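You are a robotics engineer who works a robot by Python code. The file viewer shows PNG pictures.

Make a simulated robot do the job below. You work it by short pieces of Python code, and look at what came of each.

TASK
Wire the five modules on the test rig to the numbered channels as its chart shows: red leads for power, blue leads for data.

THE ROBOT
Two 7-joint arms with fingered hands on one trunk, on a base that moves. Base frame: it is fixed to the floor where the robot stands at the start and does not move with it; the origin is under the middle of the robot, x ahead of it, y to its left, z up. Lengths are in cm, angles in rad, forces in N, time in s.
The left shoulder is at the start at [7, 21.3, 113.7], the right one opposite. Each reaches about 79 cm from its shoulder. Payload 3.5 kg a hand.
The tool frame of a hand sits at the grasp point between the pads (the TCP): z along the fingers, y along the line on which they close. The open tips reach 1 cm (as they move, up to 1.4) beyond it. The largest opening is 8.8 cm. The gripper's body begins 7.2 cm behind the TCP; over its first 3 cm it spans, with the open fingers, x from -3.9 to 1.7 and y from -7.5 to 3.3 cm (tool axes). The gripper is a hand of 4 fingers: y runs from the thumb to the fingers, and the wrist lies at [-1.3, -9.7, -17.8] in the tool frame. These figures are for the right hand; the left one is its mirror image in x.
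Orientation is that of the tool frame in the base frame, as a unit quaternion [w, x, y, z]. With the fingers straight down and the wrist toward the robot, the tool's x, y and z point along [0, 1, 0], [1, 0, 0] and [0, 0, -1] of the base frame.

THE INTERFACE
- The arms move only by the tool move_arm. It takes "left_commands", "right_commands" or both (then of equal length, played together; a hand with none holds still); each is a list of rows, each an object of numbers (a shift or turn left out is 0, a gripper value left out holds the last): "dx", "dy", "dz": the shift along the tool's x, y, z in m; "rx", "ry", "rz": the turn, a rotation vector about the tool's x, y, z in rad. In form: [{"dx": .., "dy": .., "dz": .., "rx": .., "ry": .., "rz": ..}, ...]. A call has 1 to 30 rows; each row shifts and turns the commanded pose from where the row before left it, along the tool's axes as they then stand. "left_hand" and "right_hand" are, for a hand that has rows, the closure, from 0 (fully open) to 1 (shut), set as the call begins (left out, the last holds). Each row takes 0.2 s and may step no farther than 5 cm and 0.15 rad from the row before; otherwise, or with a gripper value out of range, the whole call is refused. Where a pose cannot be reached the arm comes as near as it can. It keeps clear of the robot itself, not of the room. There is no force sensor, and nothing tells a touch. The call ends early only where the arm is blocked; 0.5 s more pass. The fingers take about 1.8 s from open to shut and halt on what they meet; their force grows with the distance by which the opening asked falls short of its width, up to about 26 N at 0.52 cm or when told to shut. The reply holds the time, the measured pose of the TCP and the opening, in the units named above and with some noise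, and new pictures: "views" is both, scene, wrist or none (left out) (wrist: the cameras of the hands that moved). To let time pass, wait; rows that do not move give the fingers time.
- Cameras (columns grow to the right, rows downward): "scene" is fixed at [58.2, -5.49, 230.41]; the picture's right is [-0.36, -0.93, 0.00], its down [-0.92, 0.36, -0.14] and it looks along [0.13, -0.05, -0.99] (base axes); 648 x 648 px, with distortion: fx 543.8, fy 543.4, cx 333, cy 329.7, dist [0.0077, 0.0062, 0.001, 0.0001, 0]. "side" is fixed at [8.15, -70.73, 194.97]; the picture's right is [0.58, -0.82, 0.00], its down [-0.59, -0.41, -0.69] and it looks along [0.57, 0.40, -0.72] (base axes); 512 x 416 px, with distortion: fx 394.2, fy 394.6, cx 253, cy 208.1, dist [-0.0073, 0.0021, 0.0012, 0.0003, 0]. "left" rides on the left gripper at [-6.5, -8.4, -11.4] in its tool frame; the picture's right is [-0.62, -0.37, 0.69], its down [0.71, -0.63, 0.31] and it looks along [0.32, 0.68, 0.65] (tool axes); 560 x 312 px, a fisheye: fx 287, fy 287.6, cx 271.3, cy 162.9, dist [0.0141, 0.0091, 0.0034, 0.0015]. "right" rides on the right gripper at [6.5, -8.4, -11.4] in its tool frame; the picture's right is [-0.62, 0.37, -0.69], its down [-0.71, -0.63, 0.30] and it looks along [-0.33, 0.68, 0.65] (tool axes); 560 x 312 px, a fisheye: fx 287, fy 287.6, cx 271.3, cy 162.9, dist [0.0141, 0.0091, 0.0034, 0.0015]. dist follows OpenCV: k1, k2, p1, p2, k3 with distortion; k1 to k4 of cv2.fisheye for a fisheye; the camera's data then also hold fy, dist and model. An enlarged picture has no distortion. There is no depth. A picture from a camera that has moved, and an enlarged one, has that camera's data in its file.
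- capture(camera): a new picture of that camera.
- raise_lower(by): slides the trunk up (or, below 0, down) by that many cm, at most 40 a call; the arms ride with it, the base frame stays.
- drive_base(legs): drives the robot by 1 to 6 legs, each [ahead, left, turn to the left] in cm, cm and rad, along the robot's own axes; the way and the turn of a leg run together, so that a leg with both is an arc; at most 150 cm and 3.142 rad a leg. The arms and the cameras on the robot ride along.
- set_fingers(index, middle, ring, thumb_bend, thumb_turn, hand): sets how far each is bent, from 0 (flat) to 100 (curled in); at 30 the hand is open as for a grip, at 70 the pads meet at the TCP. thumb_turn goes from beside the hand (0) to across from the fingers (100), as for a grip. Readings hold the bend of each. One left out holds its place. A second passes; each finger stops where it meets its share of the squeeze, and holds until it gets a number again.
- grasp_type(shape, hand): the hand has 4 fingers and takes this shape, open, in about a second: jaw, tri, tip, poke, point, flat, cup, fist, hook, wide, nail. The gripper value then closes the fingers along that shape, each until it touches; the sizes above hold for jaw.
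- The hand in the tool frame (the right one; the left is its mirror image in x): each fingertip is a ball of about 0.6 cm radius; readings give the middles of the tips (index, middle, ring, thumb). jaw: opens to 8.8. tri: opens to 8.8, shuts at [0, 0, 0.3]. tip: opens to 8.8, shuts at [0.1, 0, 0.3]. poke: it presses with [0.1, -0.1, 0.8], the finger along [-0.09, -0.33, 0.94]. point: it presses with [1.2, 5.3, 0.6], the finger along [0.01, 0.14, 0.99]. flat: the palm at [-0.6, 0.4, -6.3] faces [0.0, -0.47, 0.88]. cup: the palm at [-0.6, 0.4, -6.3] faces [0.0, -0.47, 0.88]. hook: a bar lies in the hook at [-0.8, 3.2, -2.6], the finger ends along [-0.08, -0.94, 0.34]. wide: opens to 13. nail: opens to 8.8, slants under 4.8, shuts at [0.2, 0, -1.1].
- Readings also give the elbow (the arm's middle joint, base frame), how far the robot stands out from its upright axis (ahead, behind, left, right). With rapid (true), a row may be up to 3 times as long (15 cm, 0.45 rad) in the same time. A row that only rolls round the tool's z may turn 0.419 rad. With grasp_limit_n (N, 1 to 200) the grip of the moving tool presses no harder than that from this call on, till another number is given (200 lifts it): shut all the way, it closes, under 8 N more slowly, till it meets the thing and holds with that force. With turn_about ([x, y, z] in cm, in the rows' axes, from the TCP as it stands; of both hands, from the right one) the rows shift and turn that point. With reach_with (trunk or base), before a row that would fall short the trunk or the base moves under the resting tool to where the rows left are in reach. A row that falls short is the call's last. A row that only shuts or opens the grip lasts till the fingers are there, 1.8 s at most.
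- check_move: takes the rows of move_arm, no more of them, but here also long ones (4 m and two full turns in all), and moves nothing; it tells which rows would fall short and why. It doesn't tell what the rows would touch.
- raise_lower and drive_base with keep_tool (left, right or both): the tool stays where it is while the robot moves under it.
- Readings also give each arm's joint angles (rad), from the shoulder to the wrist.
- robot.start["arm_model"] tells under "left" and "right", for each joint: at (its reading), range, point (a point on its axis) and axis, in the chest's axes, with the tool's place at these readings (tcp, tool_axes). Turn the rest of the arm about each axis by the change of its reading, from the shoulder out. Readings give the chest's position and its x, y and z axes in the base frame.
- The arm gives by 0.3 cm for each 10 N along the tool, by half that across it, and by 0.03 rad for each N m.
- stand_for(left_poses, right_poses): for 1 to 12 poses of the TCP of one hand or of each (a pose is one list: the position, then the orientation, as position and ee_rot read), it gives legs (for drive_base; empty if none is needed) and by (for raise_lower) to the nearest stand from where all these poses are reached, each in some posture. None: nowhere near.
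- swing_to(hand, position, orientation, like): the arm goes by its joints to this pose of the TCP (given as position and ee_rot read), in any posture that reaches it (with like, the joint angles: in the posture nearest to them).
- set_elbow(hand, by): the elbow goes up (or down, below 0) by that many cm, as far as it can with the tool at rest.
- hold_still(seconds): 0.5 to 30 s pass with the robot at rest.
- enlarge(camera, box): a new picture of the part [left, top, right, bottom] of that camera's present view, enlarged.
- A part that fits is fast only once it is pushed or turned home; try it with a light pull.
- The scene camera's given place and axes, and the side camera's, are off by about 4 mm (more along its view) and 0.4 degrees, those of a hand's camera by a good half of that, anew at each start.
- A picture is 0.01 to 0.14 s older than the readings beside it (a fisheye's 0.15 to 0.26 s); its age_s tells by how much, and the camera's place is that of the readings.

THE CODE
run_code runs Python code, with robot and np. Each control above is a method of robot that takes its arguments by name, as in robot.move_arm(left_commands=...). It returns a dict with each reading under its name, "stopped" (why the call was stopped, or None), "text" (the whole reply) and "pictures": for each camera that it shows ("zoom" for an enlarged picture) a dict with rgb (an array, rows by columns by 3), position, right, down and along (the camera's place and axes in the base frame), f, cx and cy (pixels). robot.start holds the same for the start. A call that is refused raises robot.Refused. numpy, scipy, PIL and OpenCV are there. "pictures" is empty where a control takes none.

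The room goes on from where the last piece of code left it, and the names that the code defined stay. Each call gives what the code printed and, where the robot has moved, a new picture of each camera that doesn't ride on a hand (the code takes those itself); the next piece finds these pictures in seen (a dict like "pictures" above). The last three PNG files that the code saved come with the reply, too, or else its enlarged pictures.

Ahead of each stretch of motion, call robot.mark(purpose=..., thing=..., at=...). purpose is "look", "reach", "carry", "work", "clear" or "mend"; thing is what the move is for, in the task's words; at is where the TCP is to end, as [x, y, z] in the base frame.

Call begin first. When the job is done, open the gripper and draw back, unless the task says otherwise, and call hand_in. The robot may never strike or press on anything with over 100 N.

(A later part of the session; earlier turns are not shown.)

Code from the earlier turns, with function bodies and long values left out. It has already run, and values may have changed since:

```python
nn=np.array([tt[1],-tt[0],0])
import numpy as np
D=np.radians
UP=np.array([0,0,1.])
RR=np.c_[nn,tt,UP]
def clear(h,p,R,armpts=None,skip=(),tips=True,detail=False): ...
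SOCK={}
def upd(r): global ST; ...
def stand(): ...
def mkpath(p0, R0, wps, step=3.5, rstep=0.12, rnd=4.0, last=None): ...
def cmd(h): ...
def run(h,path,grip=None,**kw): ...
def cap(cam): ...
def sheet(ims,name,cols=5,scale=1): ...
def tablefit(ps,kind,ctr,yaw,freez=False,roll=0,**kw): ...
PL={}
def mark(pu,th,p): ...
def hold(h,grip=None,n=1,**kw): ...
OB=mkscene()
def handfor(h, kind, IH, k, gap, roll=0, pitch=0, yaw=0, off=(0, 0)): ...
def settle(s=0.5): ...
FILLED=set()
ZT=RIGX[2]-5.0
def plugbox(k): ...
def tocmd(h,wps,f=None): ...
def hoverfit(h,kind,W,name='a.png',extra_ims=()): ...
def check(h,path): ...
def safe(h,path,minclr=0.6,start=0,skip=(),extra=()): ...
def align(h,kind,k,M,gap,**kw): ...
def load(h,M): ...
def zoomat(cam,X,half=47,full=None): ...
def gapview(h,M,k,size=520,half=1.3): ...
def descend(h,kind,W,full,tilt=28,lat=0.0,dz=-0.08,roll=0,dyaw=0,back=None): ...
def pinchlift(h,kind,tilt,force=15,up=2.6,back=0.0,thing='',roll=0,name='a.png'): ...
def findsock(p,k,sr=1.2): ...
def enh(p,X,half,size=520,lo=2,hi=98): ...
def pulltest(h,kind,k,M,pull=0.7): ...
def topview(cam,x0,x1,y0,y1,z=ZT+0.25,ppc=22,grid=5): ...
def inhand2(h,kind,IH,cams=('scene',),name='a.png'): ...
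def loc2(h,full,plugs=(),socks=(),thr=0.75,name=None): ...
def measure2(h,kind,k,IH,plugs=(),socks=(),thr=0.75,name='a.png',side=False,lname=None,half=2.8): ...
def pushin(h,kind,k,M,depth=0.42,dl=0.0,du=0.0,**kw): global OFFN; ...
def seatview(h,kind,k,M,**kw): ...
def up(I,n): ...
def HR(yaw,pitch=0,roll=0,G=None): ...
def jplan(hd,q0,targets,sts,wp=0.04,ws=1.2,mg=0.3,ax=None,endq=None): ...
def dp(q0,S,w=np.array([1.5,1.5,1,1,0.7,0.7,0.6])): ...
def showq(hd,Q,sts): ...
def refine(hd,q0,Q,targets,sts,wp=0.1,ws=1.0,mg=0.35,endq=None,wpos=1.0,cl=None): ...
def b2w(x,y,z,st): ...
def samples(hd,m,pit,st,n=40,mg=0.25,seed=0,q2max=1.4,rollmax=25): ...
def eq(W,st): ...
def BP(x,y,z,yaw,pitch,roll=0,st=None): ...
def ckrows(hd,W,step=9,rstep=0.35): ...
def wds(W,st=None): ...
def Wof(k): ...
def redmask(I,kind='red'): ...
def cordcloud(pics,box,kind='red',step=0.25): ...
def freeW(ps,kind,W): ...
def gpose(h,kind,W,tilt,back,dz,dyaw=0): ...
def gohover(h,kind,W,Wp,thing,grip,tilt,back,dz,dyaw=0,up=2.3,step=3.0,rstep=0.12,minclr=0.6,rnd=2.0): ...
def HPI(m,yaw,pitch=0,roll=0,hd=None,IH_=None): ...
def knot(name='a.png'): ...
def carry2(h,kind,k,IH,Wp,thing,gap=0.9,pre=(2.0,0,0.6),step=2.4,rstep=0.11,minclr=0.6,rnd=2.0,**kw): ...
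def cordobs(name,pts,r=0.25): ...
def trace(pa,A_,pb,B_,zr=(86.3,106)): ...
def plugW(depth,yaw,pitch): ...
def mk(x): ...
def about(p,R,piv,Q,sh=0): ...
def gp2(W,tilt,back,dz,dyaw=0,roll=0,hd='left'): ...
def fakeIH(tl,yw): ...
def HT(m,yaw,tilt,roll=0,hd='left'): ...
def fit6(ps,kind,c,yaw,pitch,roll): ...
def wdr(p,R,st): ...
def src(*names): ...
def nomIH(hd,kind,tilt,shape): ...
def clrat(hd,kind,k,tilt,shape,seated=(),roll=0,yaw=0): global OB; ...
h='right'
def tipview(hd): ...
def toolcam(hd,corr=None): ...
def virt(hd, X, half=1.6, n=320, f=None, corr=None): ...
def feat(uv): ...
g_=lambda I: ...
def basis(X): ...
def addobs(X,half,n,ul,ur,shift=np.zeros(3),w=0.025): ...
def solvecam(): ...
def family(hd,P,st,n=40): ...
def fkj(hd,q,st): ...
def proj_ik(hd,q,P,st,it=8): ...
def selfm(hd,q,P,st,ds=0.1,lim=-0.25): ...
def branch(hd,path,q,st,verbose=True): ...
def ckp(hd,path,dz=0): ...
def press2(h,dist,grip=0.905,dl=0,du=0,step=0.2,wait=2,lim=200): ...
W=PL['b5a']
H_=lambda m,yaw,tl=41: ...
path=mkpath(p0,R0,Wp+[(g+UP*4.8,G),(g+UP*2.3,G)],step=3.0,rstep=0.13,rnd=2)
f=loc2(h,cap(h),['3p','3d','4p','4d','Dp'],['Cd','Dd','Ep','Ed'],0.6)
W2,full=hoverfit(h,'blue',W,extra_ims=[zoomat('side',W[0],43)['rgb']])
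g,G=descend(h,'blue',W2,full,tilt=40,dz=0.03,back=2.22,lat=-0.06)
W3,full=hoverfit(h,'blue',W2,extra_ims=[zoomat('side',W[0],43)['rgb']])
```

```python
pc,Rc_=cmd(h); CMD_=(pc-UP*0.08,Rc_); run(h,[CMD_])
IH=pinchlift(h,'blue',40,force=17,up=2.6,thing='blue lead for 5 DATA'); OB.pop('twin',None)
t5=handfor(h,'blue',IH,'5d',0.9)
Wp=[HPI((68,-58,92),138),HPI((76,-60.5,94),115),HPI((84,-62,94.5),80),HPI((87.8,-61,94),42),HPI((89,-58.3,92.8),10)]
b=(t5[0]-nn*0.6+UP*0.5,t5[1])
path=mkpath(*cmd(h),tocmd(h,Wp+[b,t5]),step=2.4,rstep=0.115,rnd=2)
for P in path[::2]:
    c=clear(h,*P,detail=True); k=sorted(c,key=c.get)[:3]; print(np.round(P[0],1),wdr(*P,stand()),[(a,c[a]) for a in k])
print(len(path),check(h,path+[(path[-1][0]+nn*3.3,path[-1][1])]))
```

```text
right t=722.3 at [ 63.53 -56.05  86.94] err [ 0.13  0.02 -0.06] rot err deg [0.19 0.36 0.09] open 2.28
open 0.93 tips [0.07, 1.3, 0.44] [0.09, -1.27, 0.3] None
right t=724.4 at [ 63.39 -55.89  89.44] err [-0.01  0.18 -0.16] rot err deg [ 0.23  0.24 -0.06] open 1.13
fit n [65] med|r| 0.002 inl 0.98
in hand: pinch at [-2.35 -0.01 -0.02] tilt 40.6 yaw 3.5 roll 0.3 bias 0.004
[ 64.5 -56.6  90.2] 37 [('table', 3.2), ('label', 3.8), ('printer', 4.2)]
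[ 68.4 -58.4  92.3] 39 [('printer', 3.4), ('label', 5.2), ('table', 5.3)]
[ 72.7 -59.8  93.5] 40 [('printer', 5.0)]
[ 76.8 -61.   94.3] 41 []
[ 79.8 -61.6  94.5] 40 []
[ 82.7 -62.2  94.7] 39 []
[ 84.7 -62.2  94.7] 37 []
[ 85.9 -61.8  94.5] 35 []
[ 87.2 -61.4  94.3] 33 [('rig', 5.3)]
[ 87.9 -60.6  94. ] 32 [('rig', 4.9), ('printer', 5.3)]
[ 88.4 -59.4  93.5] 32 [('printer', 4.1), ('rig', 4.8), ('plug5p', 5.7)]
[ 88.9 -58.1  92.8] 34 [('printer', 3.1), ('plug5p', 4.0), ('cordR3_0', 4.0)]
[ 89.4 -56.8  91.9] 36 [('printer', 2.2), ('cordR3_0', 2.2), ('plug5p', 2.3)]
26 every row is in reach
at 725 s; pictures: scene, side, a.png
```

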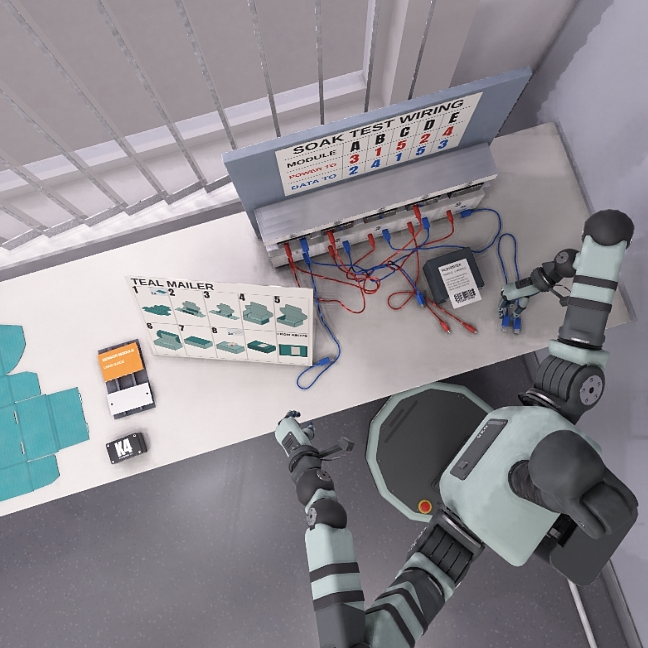

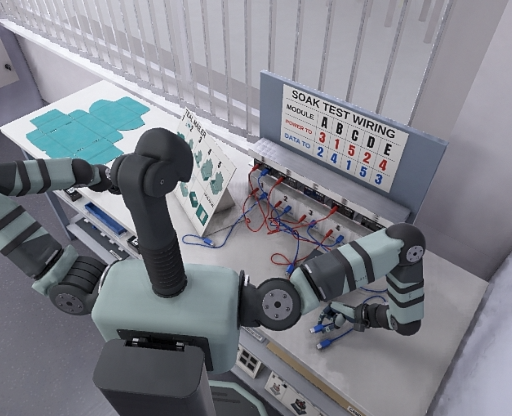

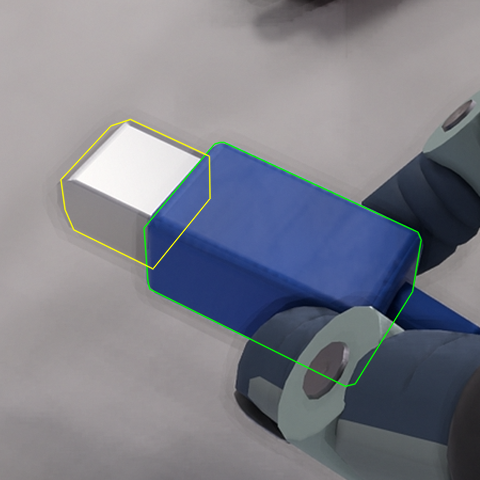

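```python
IH=inhand2(h,'blue',IH,cams=('side',),name='b.png')
Wp=[HPI((66,-58.5,92.5),132),HPI((72,-60.5,95),108),HPI((80,-61.5,95.5),80),HPI((86.5,-61,95),44),HPI((88.8,-58.3,93),10)]
t5=handfor(h,'blue',IH,'5d',0.9); b=(t5[0]-nn*0.5+UP*0.5,t5[1])
path=mkpath(*cmd(h),tocmd(h,Wp+[b,t5]),step=2.4,rstep=0.11,rnd=2)
print([wdr(*P,stand()) for P in path]); safe(h,path,minclr=1.0,extra=[(path[-1][0]+nn*3.3,path[-1][1])])
mark('carry','blue lead for 5 DATA',t5[0]); run(h,path); settle()
print(ST['right_joint angles'],ST['right_opening'])
KM=dict(plugs=['5p','4d','4p'],socks=['5d'],thr=0.6)
M=measure2(h,'blue','5d',IH,side=True,**KM)
```

```text
fit n [64, 46] med|r| 0.019 inl 0.72
in hand: pinch at [-2.28 -0.22 -0.35] tilt 32.8 yaw -1.9 roll -0.5 bias -0.030
[36, 35, 35, 34, 34, 34, 33, 33, 33, 33, 33, 32, 32, 31, 31, 31, 31, 31, 31, 31, 32, 33, 34, 35, 37, 38, 39]
right 27 rows; worst clr (1.86, 'cordR3_0', 26) min margin 0.27 max err 0.00 q [ 2.02  0.28 -0.06  1.86  0.87  0.11  2.09] elbow [ 72.95 -44.2  131.78]
every row is in reach
right t=730.8 at [ 90.18 -56.71  90.89] err [ 0.08  0.25 -0.21] rot err deg [ 0.3   0.14 -0.13] open 1.01
[2.019, 0.248, -0.084, 1.862, 0.829, 0.098, 2.115] 1.01
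loc2 [('5p', 64, 0.022), ('5d', array([-0.01,  0.01]))] shift [ 0.07 -0.15 -0.01] rot [ 0.11 -0.03 -0.02]
wrist tip vs 5d : depth -0.90 left -0.29 up -0.94 | yaw 2.1 pitch -6.0 roll 0.9 | face gap 2.19
fit n [61, 53] med|r| 0.006 inl 0.98
in hand: pinch at [-2.27 -0.02  0.03] tilt 38.9 yaw -3.7 roll -0.5 bias -0.003
both  tip vs 5d : depth -0.91 left -0.26 up -0.89 | yaw 1.9 pitch -5.9 roll 0.3 | face gap 2.20
at 731 s; pictures: scene, side, b.png, a.png
```

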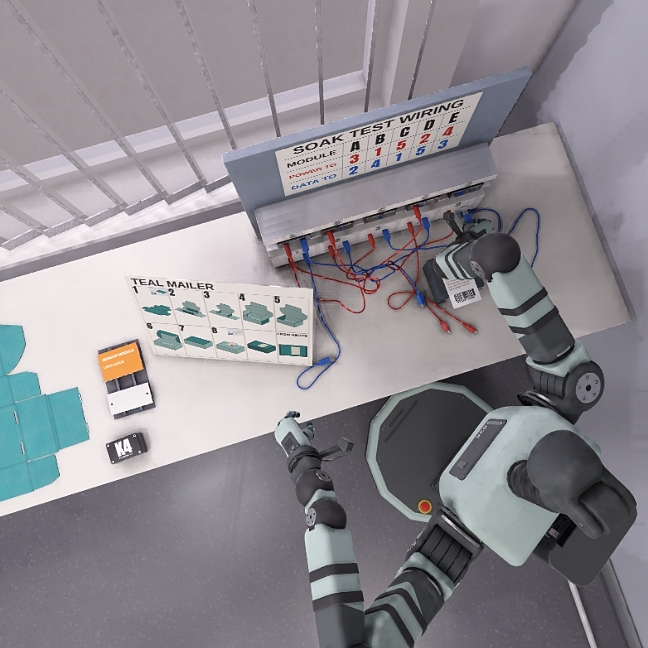

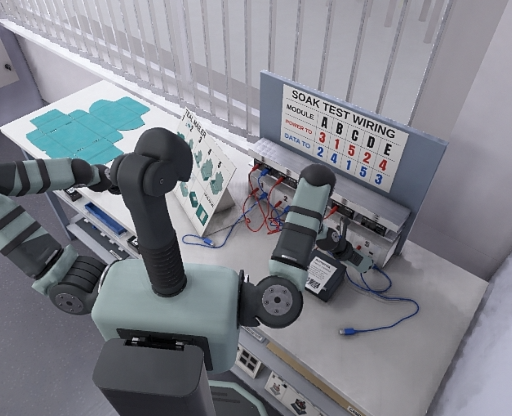

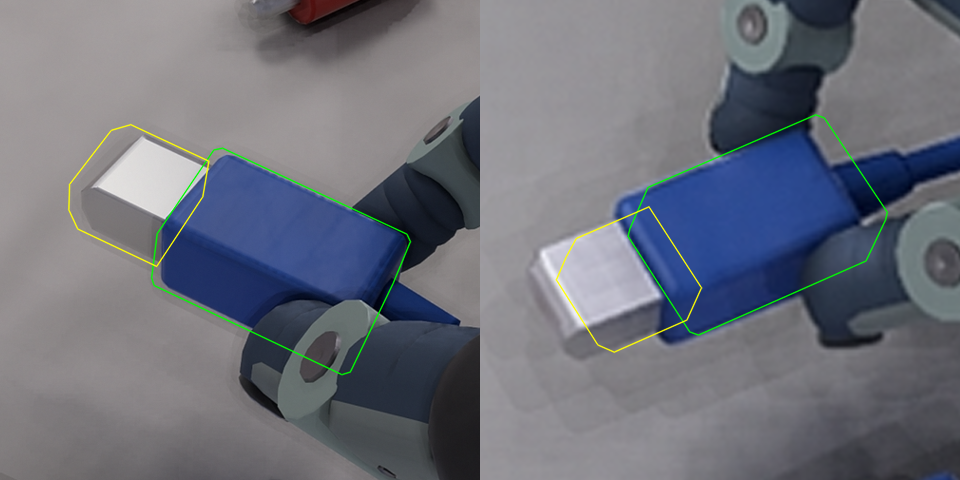

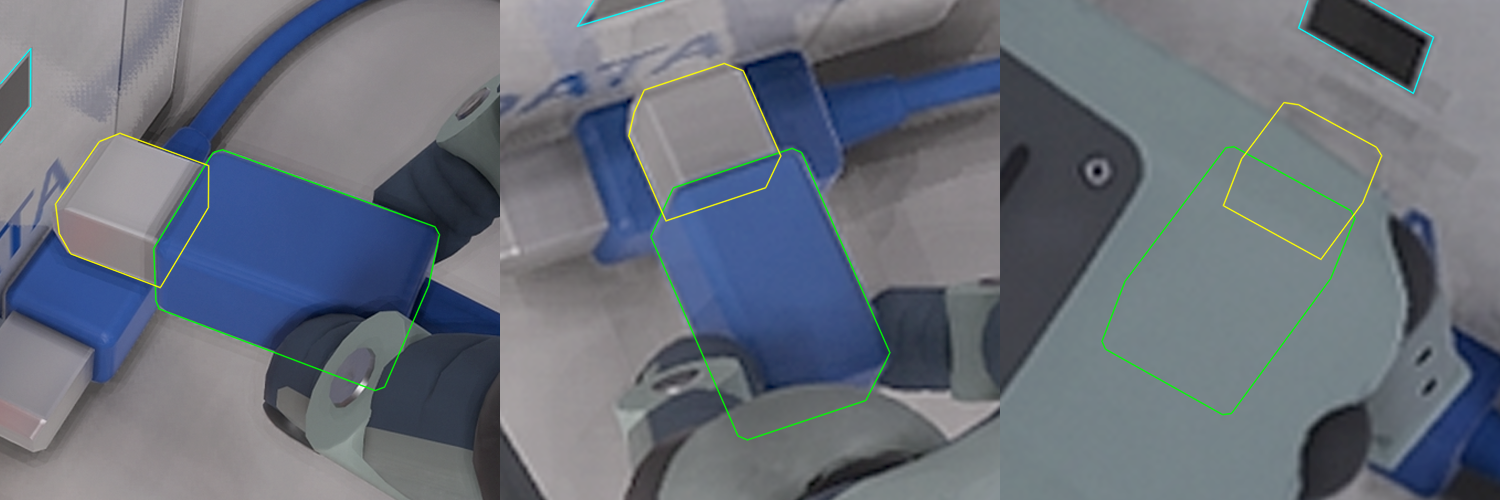

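```python
KM=dict(plugs=['5p'],socks=['5d'],thr=0.6)
align(h,'blue','5d',M,0.25,yaw=0,pitch=0)
M=measure2(h,'blue','5d',M['IHb'],**KM); print(ST['right_fingertips'])
```

```text
seated clr {'table': 4.4, 'rig': 1.6, 'printer': 2.0, 'label': 3.4, 'rigtop': 3.6, 'mod3': 3.1, 'mod4': 4.1, 'plugDp': 4.5, 'plug5p': 0.6, 'cordR2_0': 4.7, 'cordR2_1': 5.5, 'cordR3_0': 1.6, 'cordR3_1': 3.6, 'cordR3_2': 5.9}
right t=733.1 at [ 90.8  -56.59  91.44] err [ 0.05  0.03 -0.17] rot err deg [-0.08  0.09  0.21] open 1.1
loc2 [('5p', 63, 0.036), ('5d', array([-0.01,  0.02]))] shift [ 0.04 -0.15 -0.1 ] rot [ 0.01 -0.01 -0.05]
wrist tip vs 5d : depth -0.07 left -0.41 up -0.02 | yaw -3.1 pitch -0.2 roll 0.4 | face gap 1.37
fit n [49, 37] med|r| 0.007 inl 0.99
in hand: pinch at [-2.36  0.02  0.03] tilt 39.1 yaw -0.1 roll 0.2 bias -0.002
both  tip vs 5d : depth -0.07 left -0.44 up -0.04 | yaw -3.4 pitch -0.2 roll 0.4 | face gap 1.37
[[0.16, 1.13, 0.4], [-0.8, -0.24, -4.95], [-2.07, -0.27, -5.5], [0.23, -1.11, 0.17]]
at 734 s; pictures: scene, side, a.png
```

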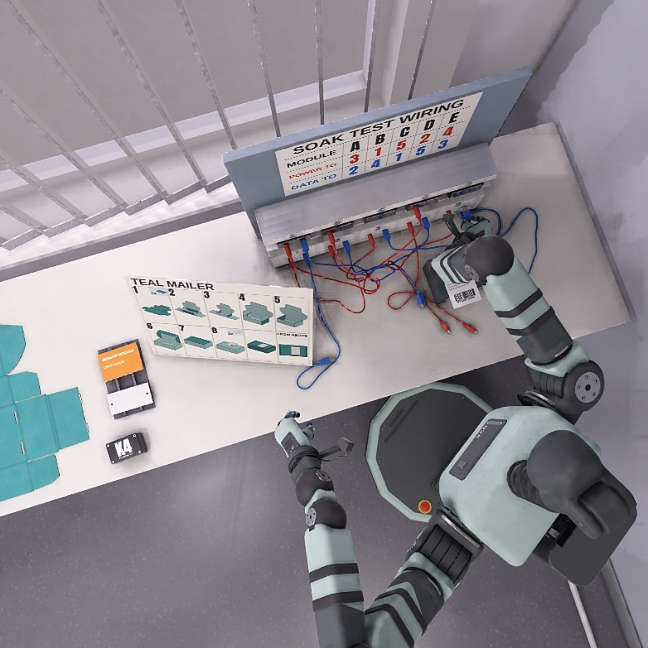

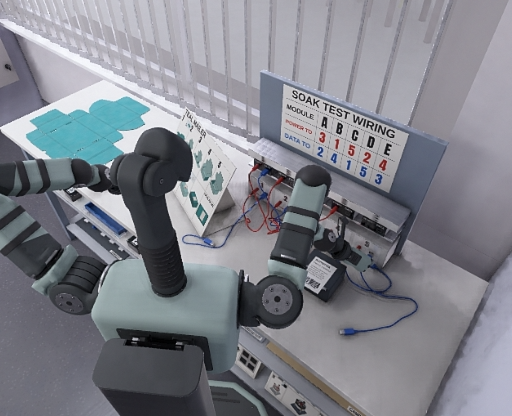

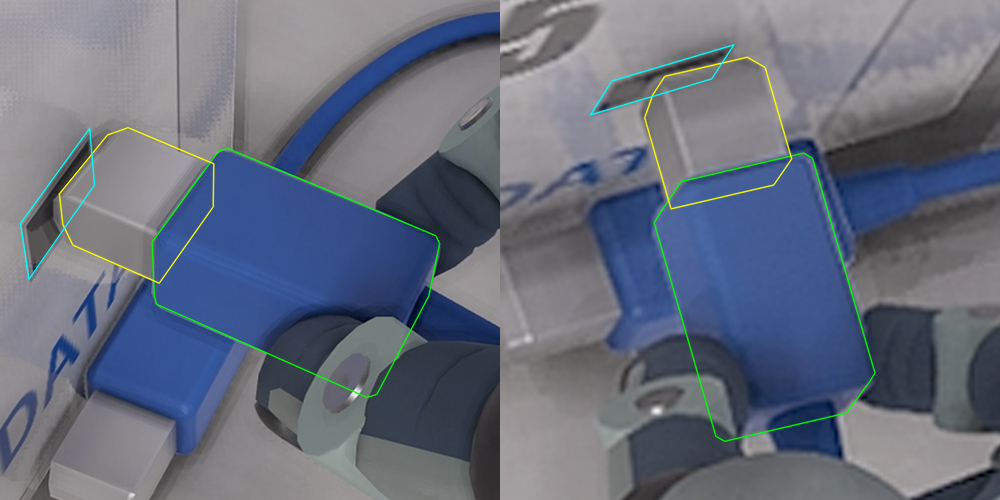

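```python
align(h,'blue','5d',M,0.18,yaw=-0.8,pitch=0)
M=measure2(h,'blue','5d',M['IHb'],**KM); print(ST['right_fingertips'])
```

```text
seated clr {'table': 4.4, 'rig': 1.8, 'printer': 1.9, 'label': 3.2, 'rigtop': 4.2, 'mod3': 3.7, 'mod4': 4.7, 'plugDp': 4.4, 'plug5p': 0.5, 'cordR2_0': 4.6, 'cordR2_1': 5.4, 'cordR3_0': 1.4, 'cordR3_1': 3.4, 'cordR3_2': 5.7}
right t=734.4 at [ 90.83 -56.21  91.38] err [ 0.18  0.14 -0.25] rot err deg [ 0.08 -0.05  0.02] open 1.1
loc2 [('5p', 63, 0.026), ('5d', array([-0.01,  0.02]))] shift [ 0.05 -0.2  -0.05] rot [ 0.08  0.02 -0.02]
wrist tip vs 5d : depth -0.21 left 0.14 up 0.07 | yaw -0.5 pitch 0.2 roll 0.0 | face gap 1.51
fit n [49, 37] med|r| 0.006 inl 0.98
in hand: pinch at [-2.34 -0.04 -0.06] tilt 39.5 yaw -0.0 roll 0.1 bias -0.011
both  tip vs 5d : depth -0.23 left 0.16 up 0.12 | yaw -0.9 pitch -0.4 roll -0.1 | face gap 1.53
[[0.16, 1.13, 0.4], [-0.8, -0.24, -4.95], [-2.07, -0.27, -5.5], [0.23, -1.11, 0.17]]
at 735 s; pictures: scene, side, a.png
```

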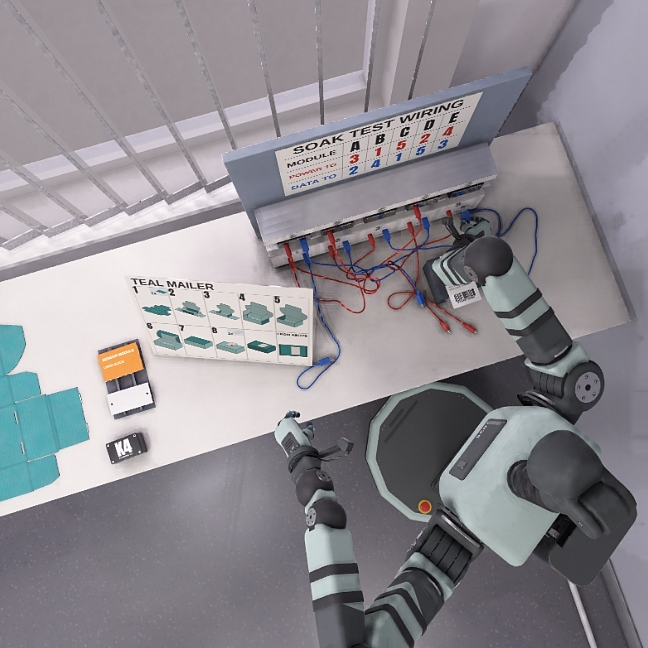

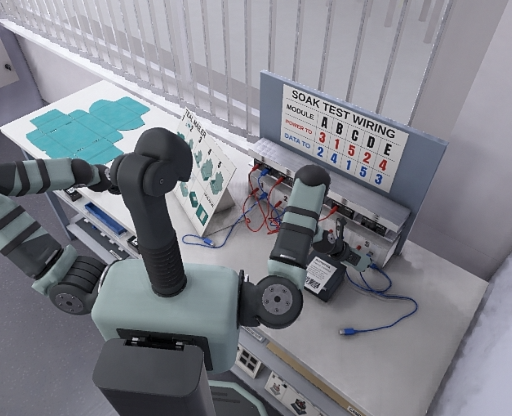

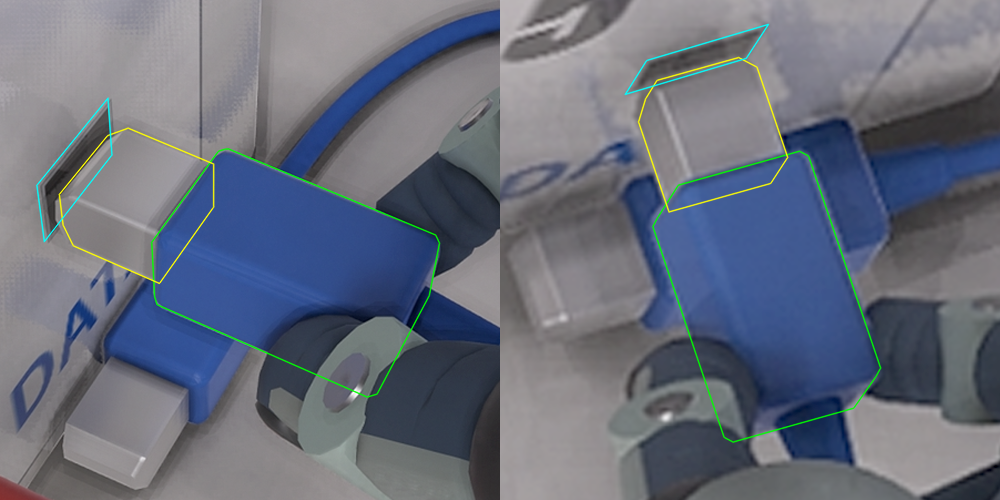

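```python
KM=dict(plugs=['5p'],socks=[],thr=0.6)
M=pushin(h,'blue','5d',M,0.6,0.02,0.02,**KM); print(ST['right_fingertips'])
```

```text
right t=736.4 at [ 91.3  -56.35  91.32] err [-0.16  0.21 -0.21] rot err deg [ 0.23  0.05 -0.05] open 1.13
loc2 [('5p', 63, 0.015)] shift [ 0.1  -0.14  0.08] rot [ 0.16 -0.02  0.04]
wrist tip vs 5d : depth 0.22 left -0.04 up 0.05 | yaw -1.8 pitch -0.9 roll -0.2 | face gap 1.08
fit n [52, 38] med|r| 0.013 inl 0.83
in hand: pinch at [-2.21 -0.12 -0.23] tilt 42.8 yaw 2.1 roll -0.1 bias -0.031
both  tip vs 5d : depth 0.19 left 0.01 up 0.12 | yaw -3.1 pitch -3.5 roll -0.4 | face gap 1.10
load [ 0.29  0.01 -0.13]
[[0.1, 1.03, 0.32], [-0.8, -0.24, -4.95], [-2.07, -0.27, -5.5], [0.15, -1.12, 0.31]]
at 737 s; pictures: scene, side, a.png
```

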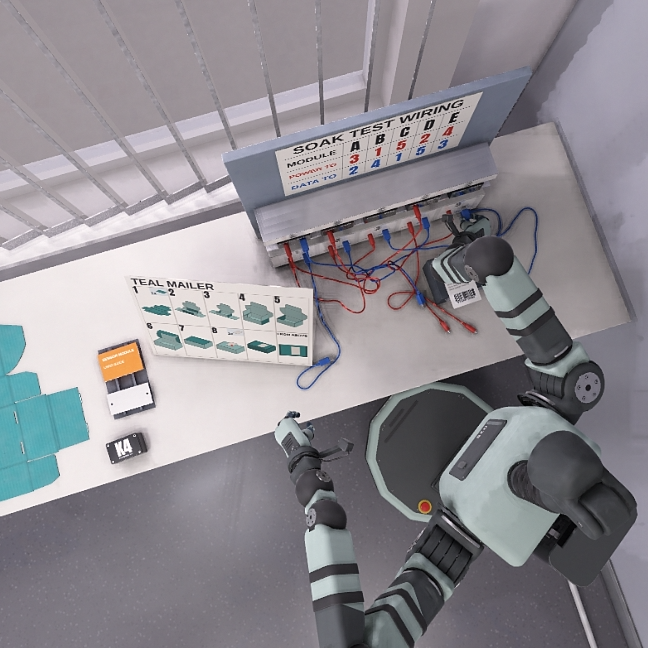

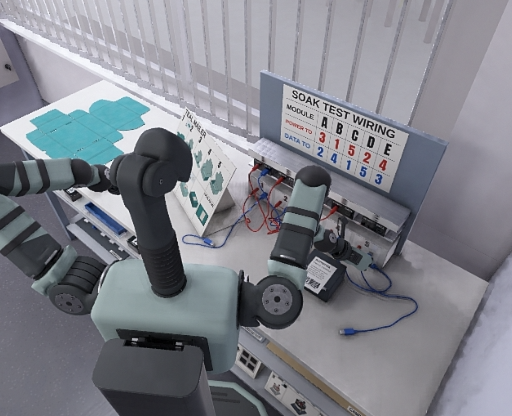

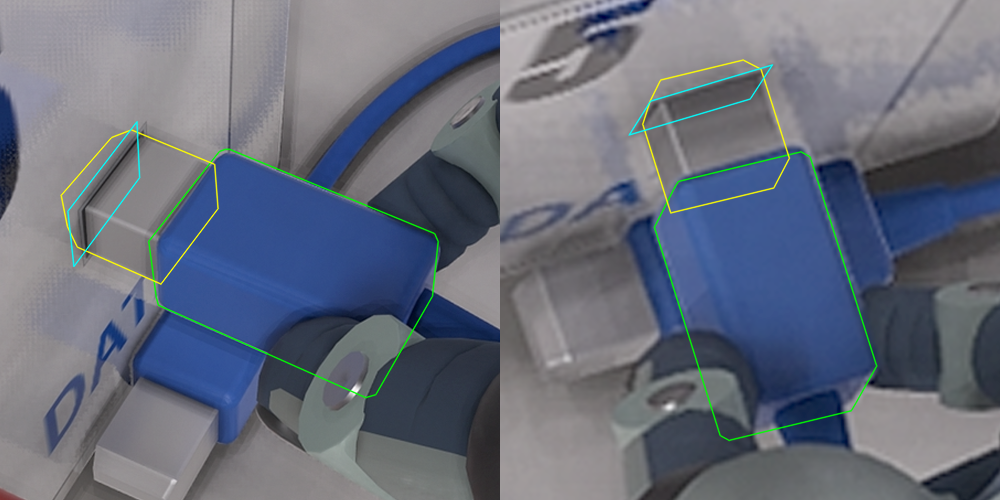

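```python
M['IHb']=M['IH']
press2(h,1.08+0.65,grip=1.0,dl=0.16,du=-0.08,wait=2,lim=23,step=0.25)
M=seatview(h,'blue','5d',M,**KM); print(ST['right_fingertips'],ST['right_opening'])
```

```text
right t=739.4 at [ 92.43 -56.43  91.24] err [-0.77  0.11 -0.21] rot err deg [ 0.07  0.42 -0.23] open 0.96
loc2 [('5p', 62, 0.015)] shift [ 0.08 -0.17  0.08] rot [0.19 0.   0.03]
wrist tip vs 5d : depth 1.17 left -0.01 up 0.07 | yaw -0.6 pitch 0.7 roll -0.5 | face gap 0.13
fit n [58, 51] med|r| 0.011 inl 0.87
in hand: pinch at [-2.05 -0.17 -0.21] tilt 41.0 yaw 1.3 roll -0.6 bias -0.024
both  tip vs 5d : depth 1.12 left 0.05 up 0.19 | yaw -2.6 pitch -2.1 roll -1.1 | face gap 0.17
load [ 0.92  0.14 -0.2 ]
{'table': 4.5, 'rig': 1.6, 'printer': 2.0, 'label': 3.4, 'rigtop': 3.9, 'mod3': 3.4, 'mod4': 4.5, 'plugDp': 4.4, 'plug5p': 0.6, 'cordR2_0': 4.5, 'cordR2_1': 5.3, 'cordR3_0': 1.5, 'cordR3_1': 3.5, 'cordR3_2': 5.8}
[[0.02, 1.1, 0.3], [-0.8, -0.24, -4.95], [-2.07, -0.27, -5.5], [-0.07, -1.02, 0.18]] 0.96
at 740 s; pictures: scene, side, a.png
```

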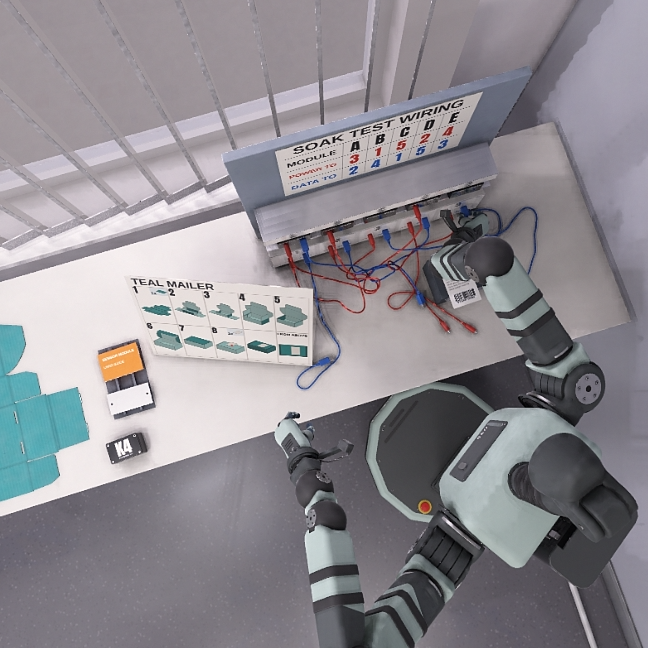

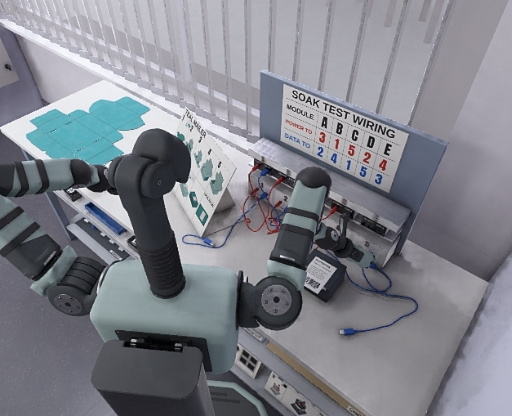

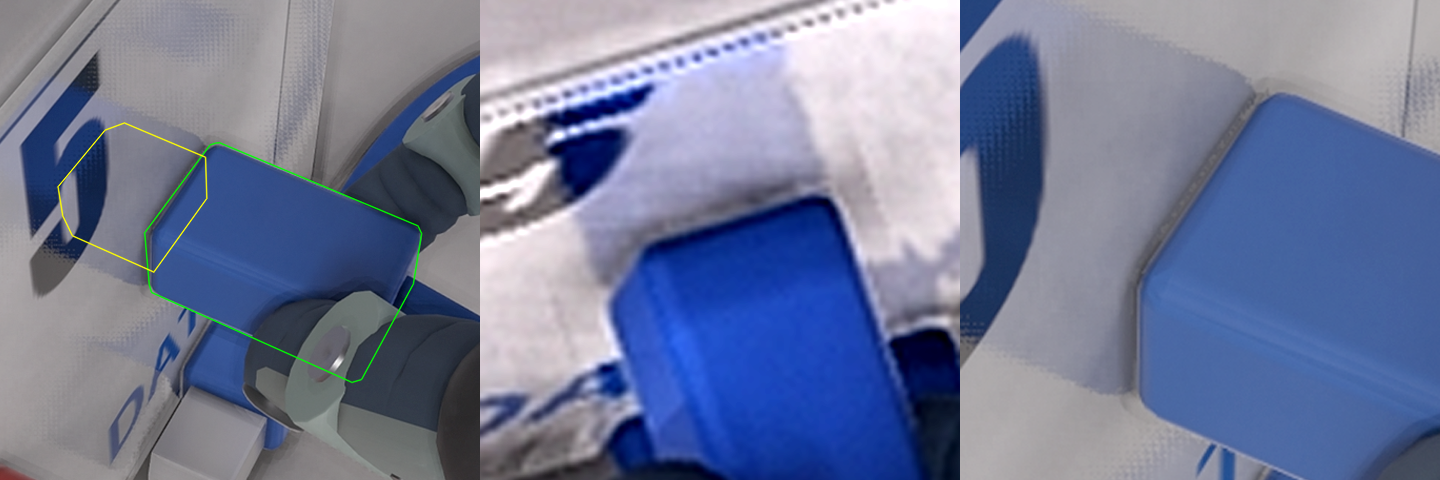

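```python
g0=gapview(h,M,'5d',600,1.2); s0=zoomat('scene',SOCK['5d'],54)
press2(h,0.2,grip=1.0,dl=0.02,du=-0.03,wait=0,lim=25,step=0.1)
M['IHb']=M['IH']; M=measure2(h,'blue','5d',M['IHb'],name=None,**KM); load(h,M); M['IHb']=M['IH']
sheet([g0,gapview(h,M,'5d',600,1.2),enh(s0,SOCK['5d'],1.5,600)[0],enh(M['scene'],SOCK['5d'],1.5,600)[0]],'a.png',2); print(ST['right_fingertips'])
```

```text
right t=740.8 at [ 92.48 -56.39  91.25] err [-0.92  0.14 -0.17] rot err deg [-0.03  0.57 -0.27] open 1.01
loc2 [('5p', 62, 0.014)] shift [ 0.   -0.18  0.07] rot [ 0.16  0.06 -0.01]
wrist tip vs 5d : depth 1.24 left -0.05 up -0.01 | yaw -0.7 pitch 0.1 roll -0.6 | face gap 0.06
fit n [58, 52] med|r| 0.008 inl 0.97
in hand: pinch at [-2.   -0.15 -0.15] tilt 39.6 yaw 0.1 roll -1.1 bias -0.018
both  tip vs 5d : depth 1.20 left 0.05 up 0.15 | yaw -1.6 pitch -0.9 roll -1.7 | face gap 0.10
load [ 0.99  0.13 -0.19]
[[0.03, 1.23, 0.34], [-0.8, -0.24, -4.95], [-2.07, -0.27, -5.5], [-0.07, -1.02, 0.18]]
at 741 s; pictures: scene, side, a.png
```

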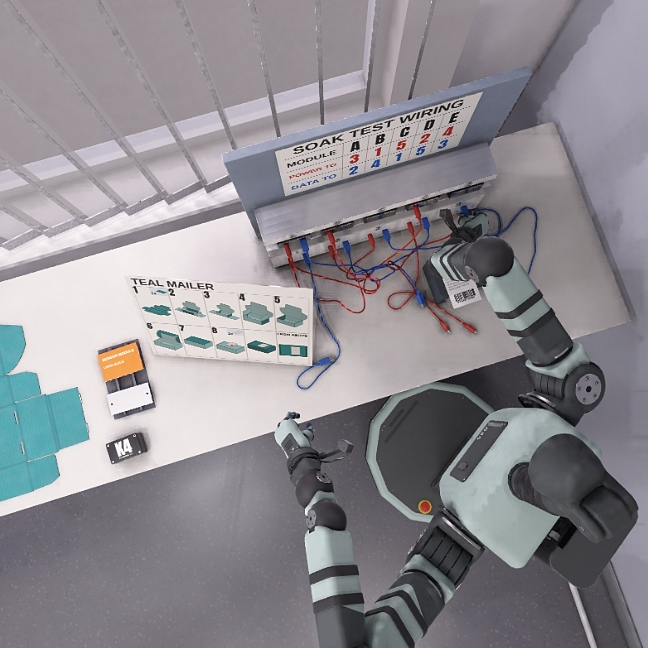

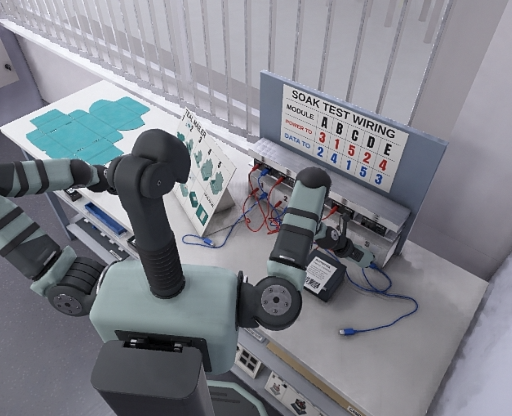

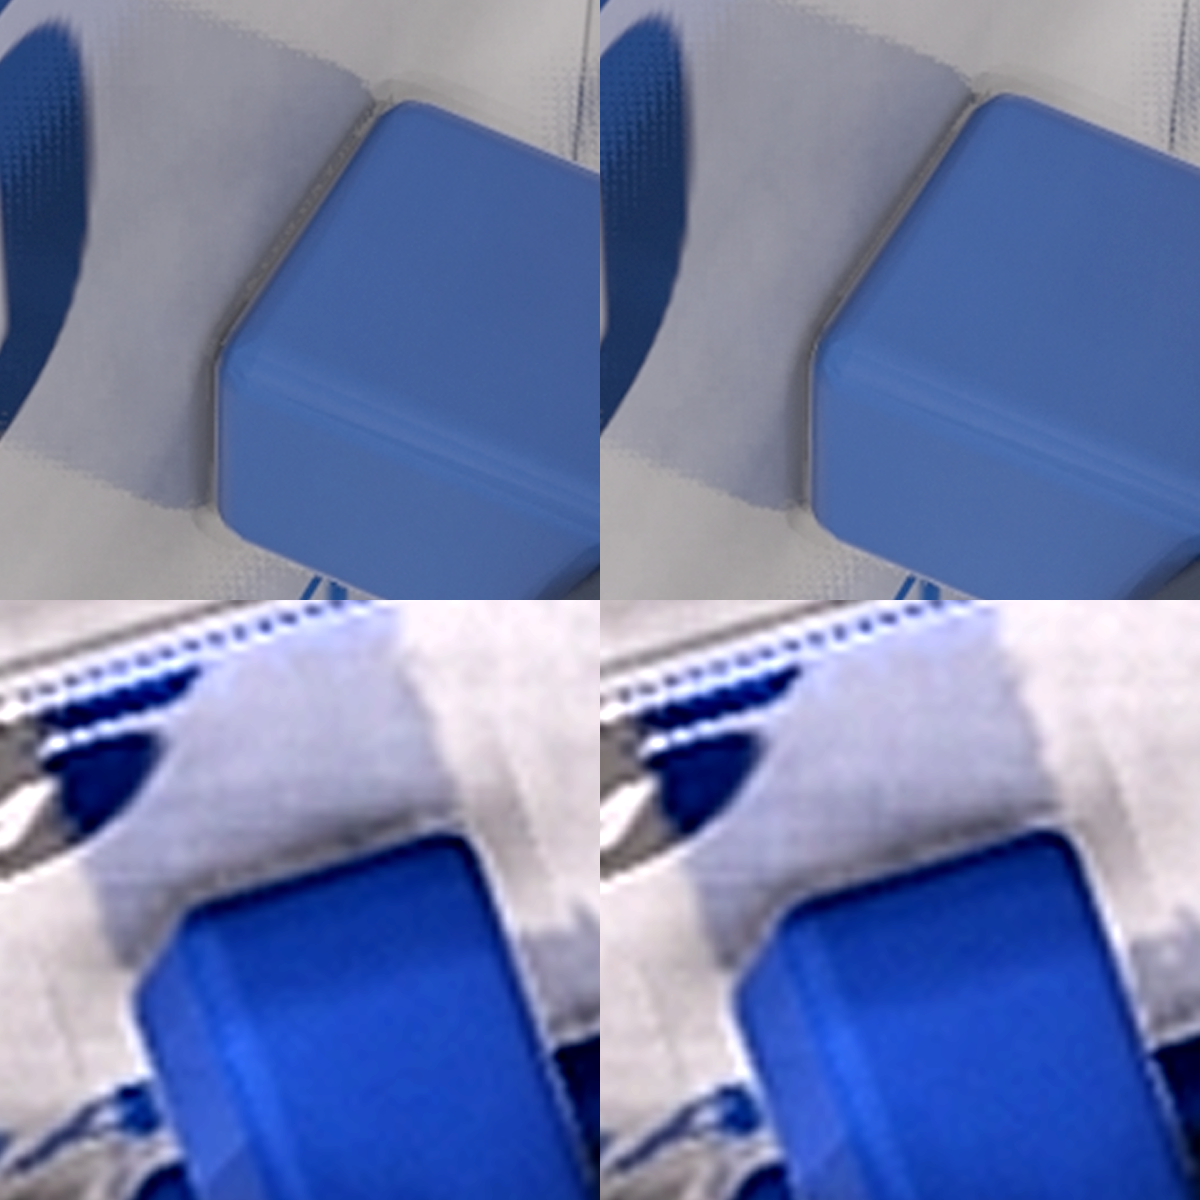

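```python
pulltest(h,'blue','5d',M,0.7)
g1=gapview(h,M,'5d',600,1.2)
I=topview('scene',56,100,-86,-46,ppc=18); J=topview('side',56,100,-86,-46,ppc=18); sheet([I,J],'b.png',2)
```

```text
right t=742.9 at [ 92.11 -56.5   91.27] err [ 0.31  0.01 -0.23] rot err deg [ 0.29 -0.17  0.1 ] open 1.1
hand moved [-0.55  0.25  0.  ]
at 743 s; pictures: scene, side, a.png, b.png
```

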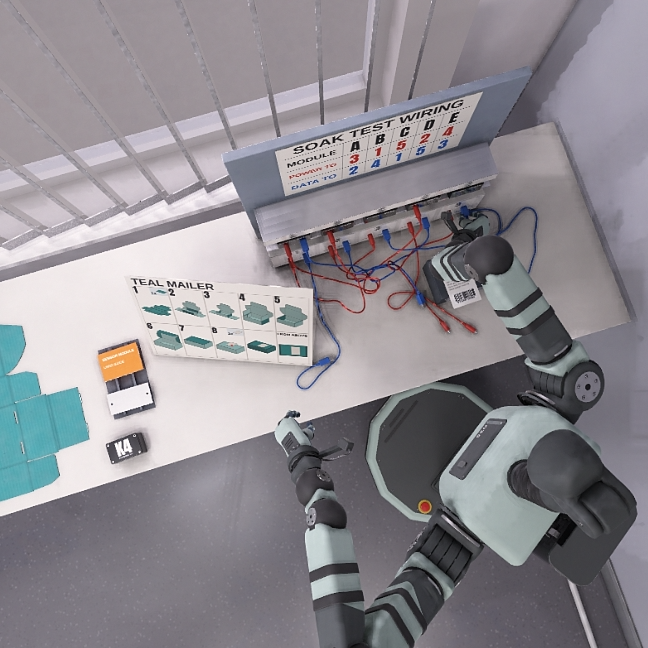

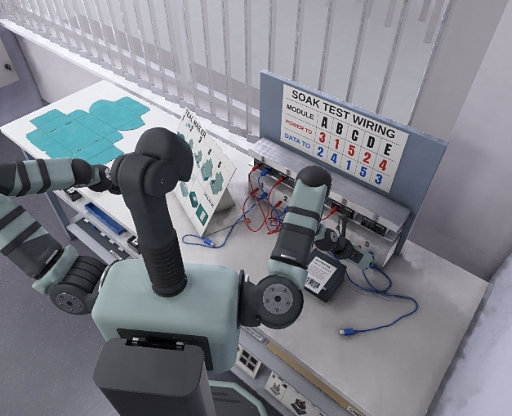

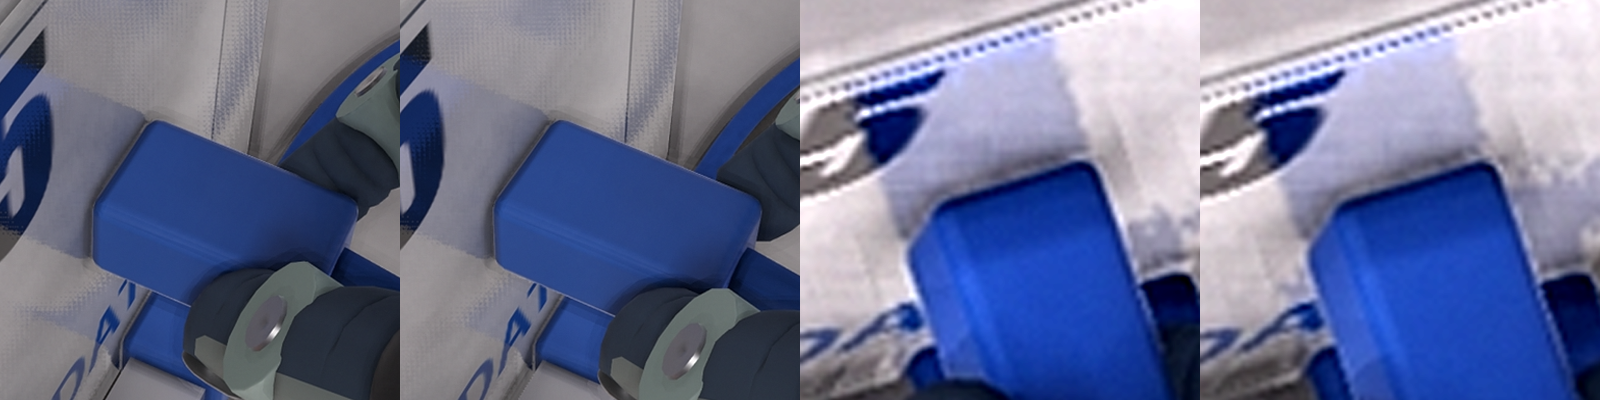

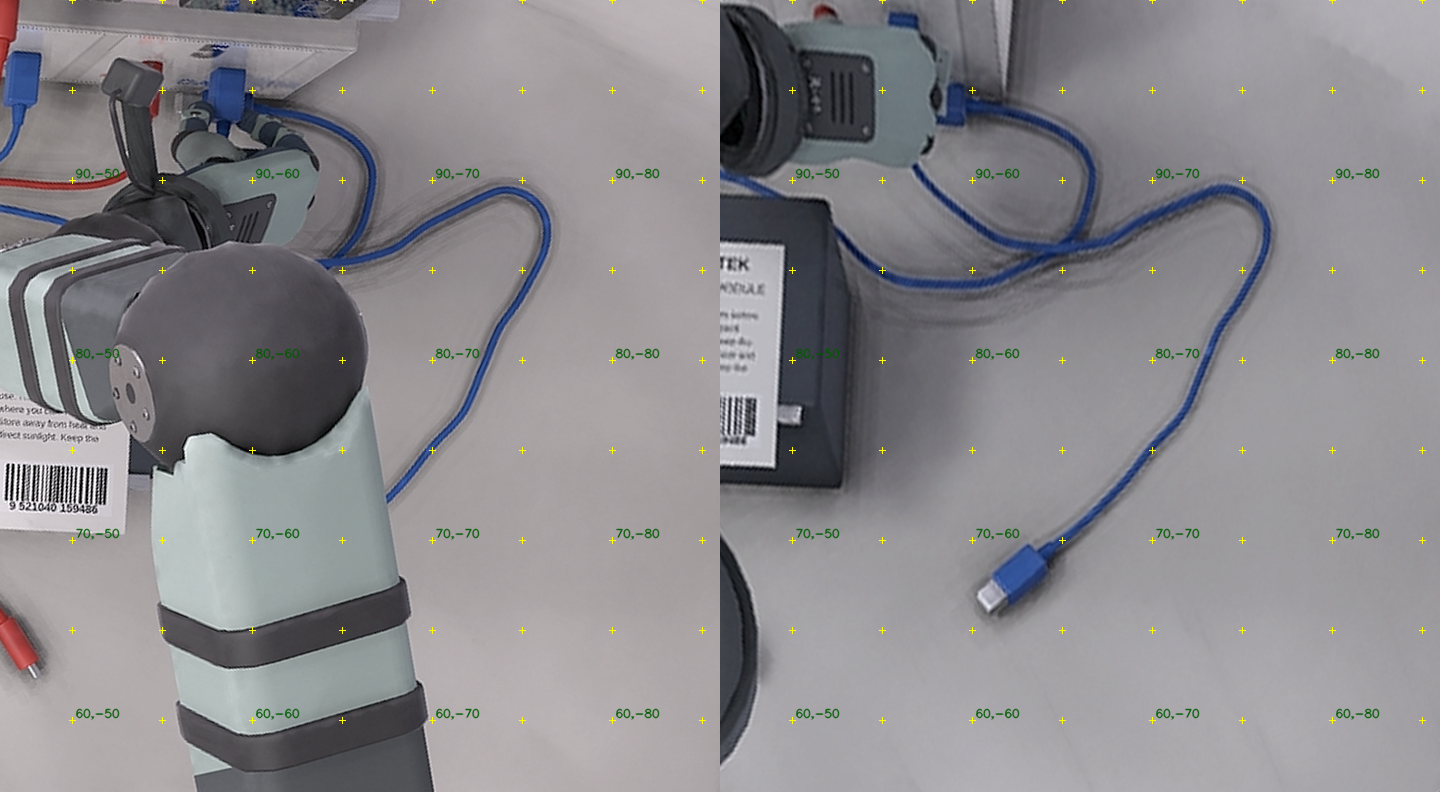

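```python
P5=[zoomat('side',np.array([68,-62.6,ZT]),43)]
W=PL['b5b']=tablefit(P5,'blue',np.array([68.1,-62.6]),D(135))
FILLED.add('5d'); plugbox('5d'); p0,R0=cmd(h)
g,G=gpose(h,'blue',W,40,2.1,0.05)
Wp=[(p0+UP*1.4-nn*0.8,R0),H_((89.8,-57.5,94.5),2,40),H_((87.8,-60,96.3),35,40),H_((83,-62,96.5),75,40),H_((75,-63,95),112,40)]
path=mkpath(p0,R0,Wp+[(g+UP*4.8,G),(g+UP*2.3,G)],step=3.0,rstep=0.13,rnd=2)
print([wdr(*P,stand()) for P in path]); safe(h,path,minclr=0.5,extra=[(g,G)],start=1)
mark('clear','blue lead in 5 DATA',path[2][0]); hold(h,0.745,grasp_limit_n=5)
mark('reach','blue lead for D DATA',g); run(h,path); settle()
W2,full=hoverfit(h,'blue',W,extra_ims=[zoomat('side',np.array([88,-58,88.]),60)['rgb']])
```

```text
fit n [70] med|r| 0.008 inl 0.97
blue centre [ 67.92 -62.69  86.72] yaw 131.2 pitch -0.0
[38, 35, 33, 32, 31, 31, 31, 31, 31, 32, 33, 35, 36, 37, 38, 39, 40, 41, 41, 41, 42, 42]
right 21 rows; worst clr (3.31, 'table', 20) min margin 0.24 max err 0.00 q [ 2.5   1.24 -1.17  1.62 -1.14 -0.7  -0.93] elbow [ 64.21 -72.69 126.89]
every row is in reach
open 2.2 tips [-0.04, 1.82, 0.45] [0.13, -1.78, 0.33] None
right t=750.0 at [ 68.5  -63.28  89.1 ] err [-0.05  0.13 -0.16] rot err deg [ 0.12  0.16 -0.13] open 2.26
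fit n [61] med|r| 0.005 inl 1.00
camera shift [ 0.06 -0.15 -0.04] prior [-0.    0.    0.02] dyaw -0.3 tips in plug frame [array([-2.22, -1.69,  2.08]), array([-2.23,  1.83,  2.05])]
at 750 s; pictures: scene, side, a.png
```

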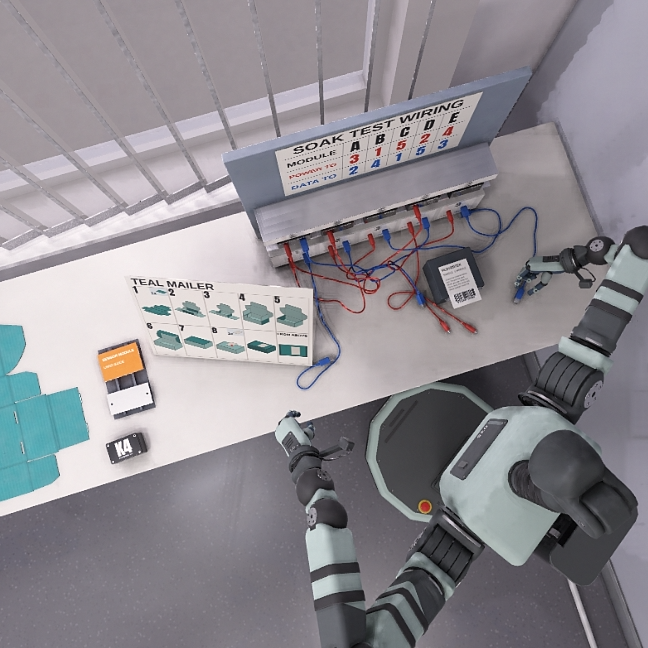

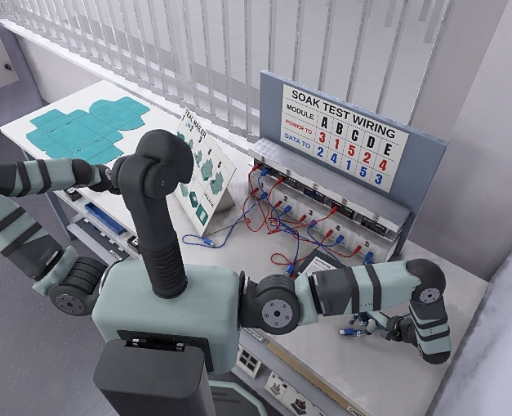

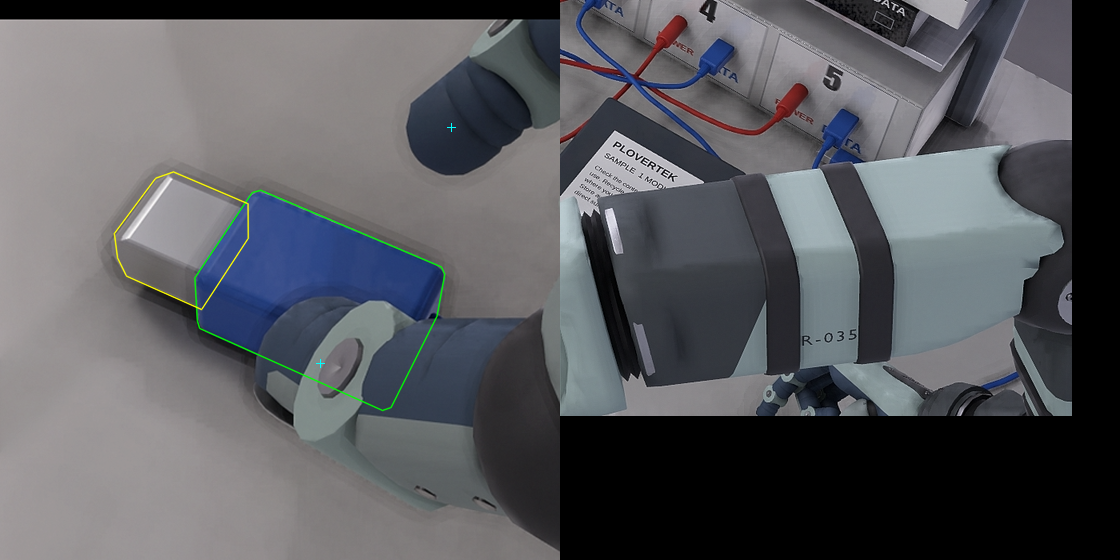

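```python
g,G=descend(h,'blue',W2,full,tilt=40,dz=0.0,back=2.12,lat=0.0); settle()
W3,full=hoverfit(h,'blue',W2,extra_ims=[zoomat('scene',W[0],54)['rgb']])
```

```text
clr {'table': 1.0}
right t=751.8 at [ 68.51 -63.32  87.01] err [-0.02  0.06 -0.13] rot err deg [-0.03  0.11  0.06] open 2.26
fit n [73] med|r| 0.003 inl 0.97
camera shift [ 0.05 -0.14 -0.09] prior [-0.01 -0.05 -0.03] dyaw -0.0 tips in plug frame [array([-2.16, -1.75,  0.02]), array([-2.03,  1.74,  0.09])]
at 752 s; pictures: scene, side, a.png
```

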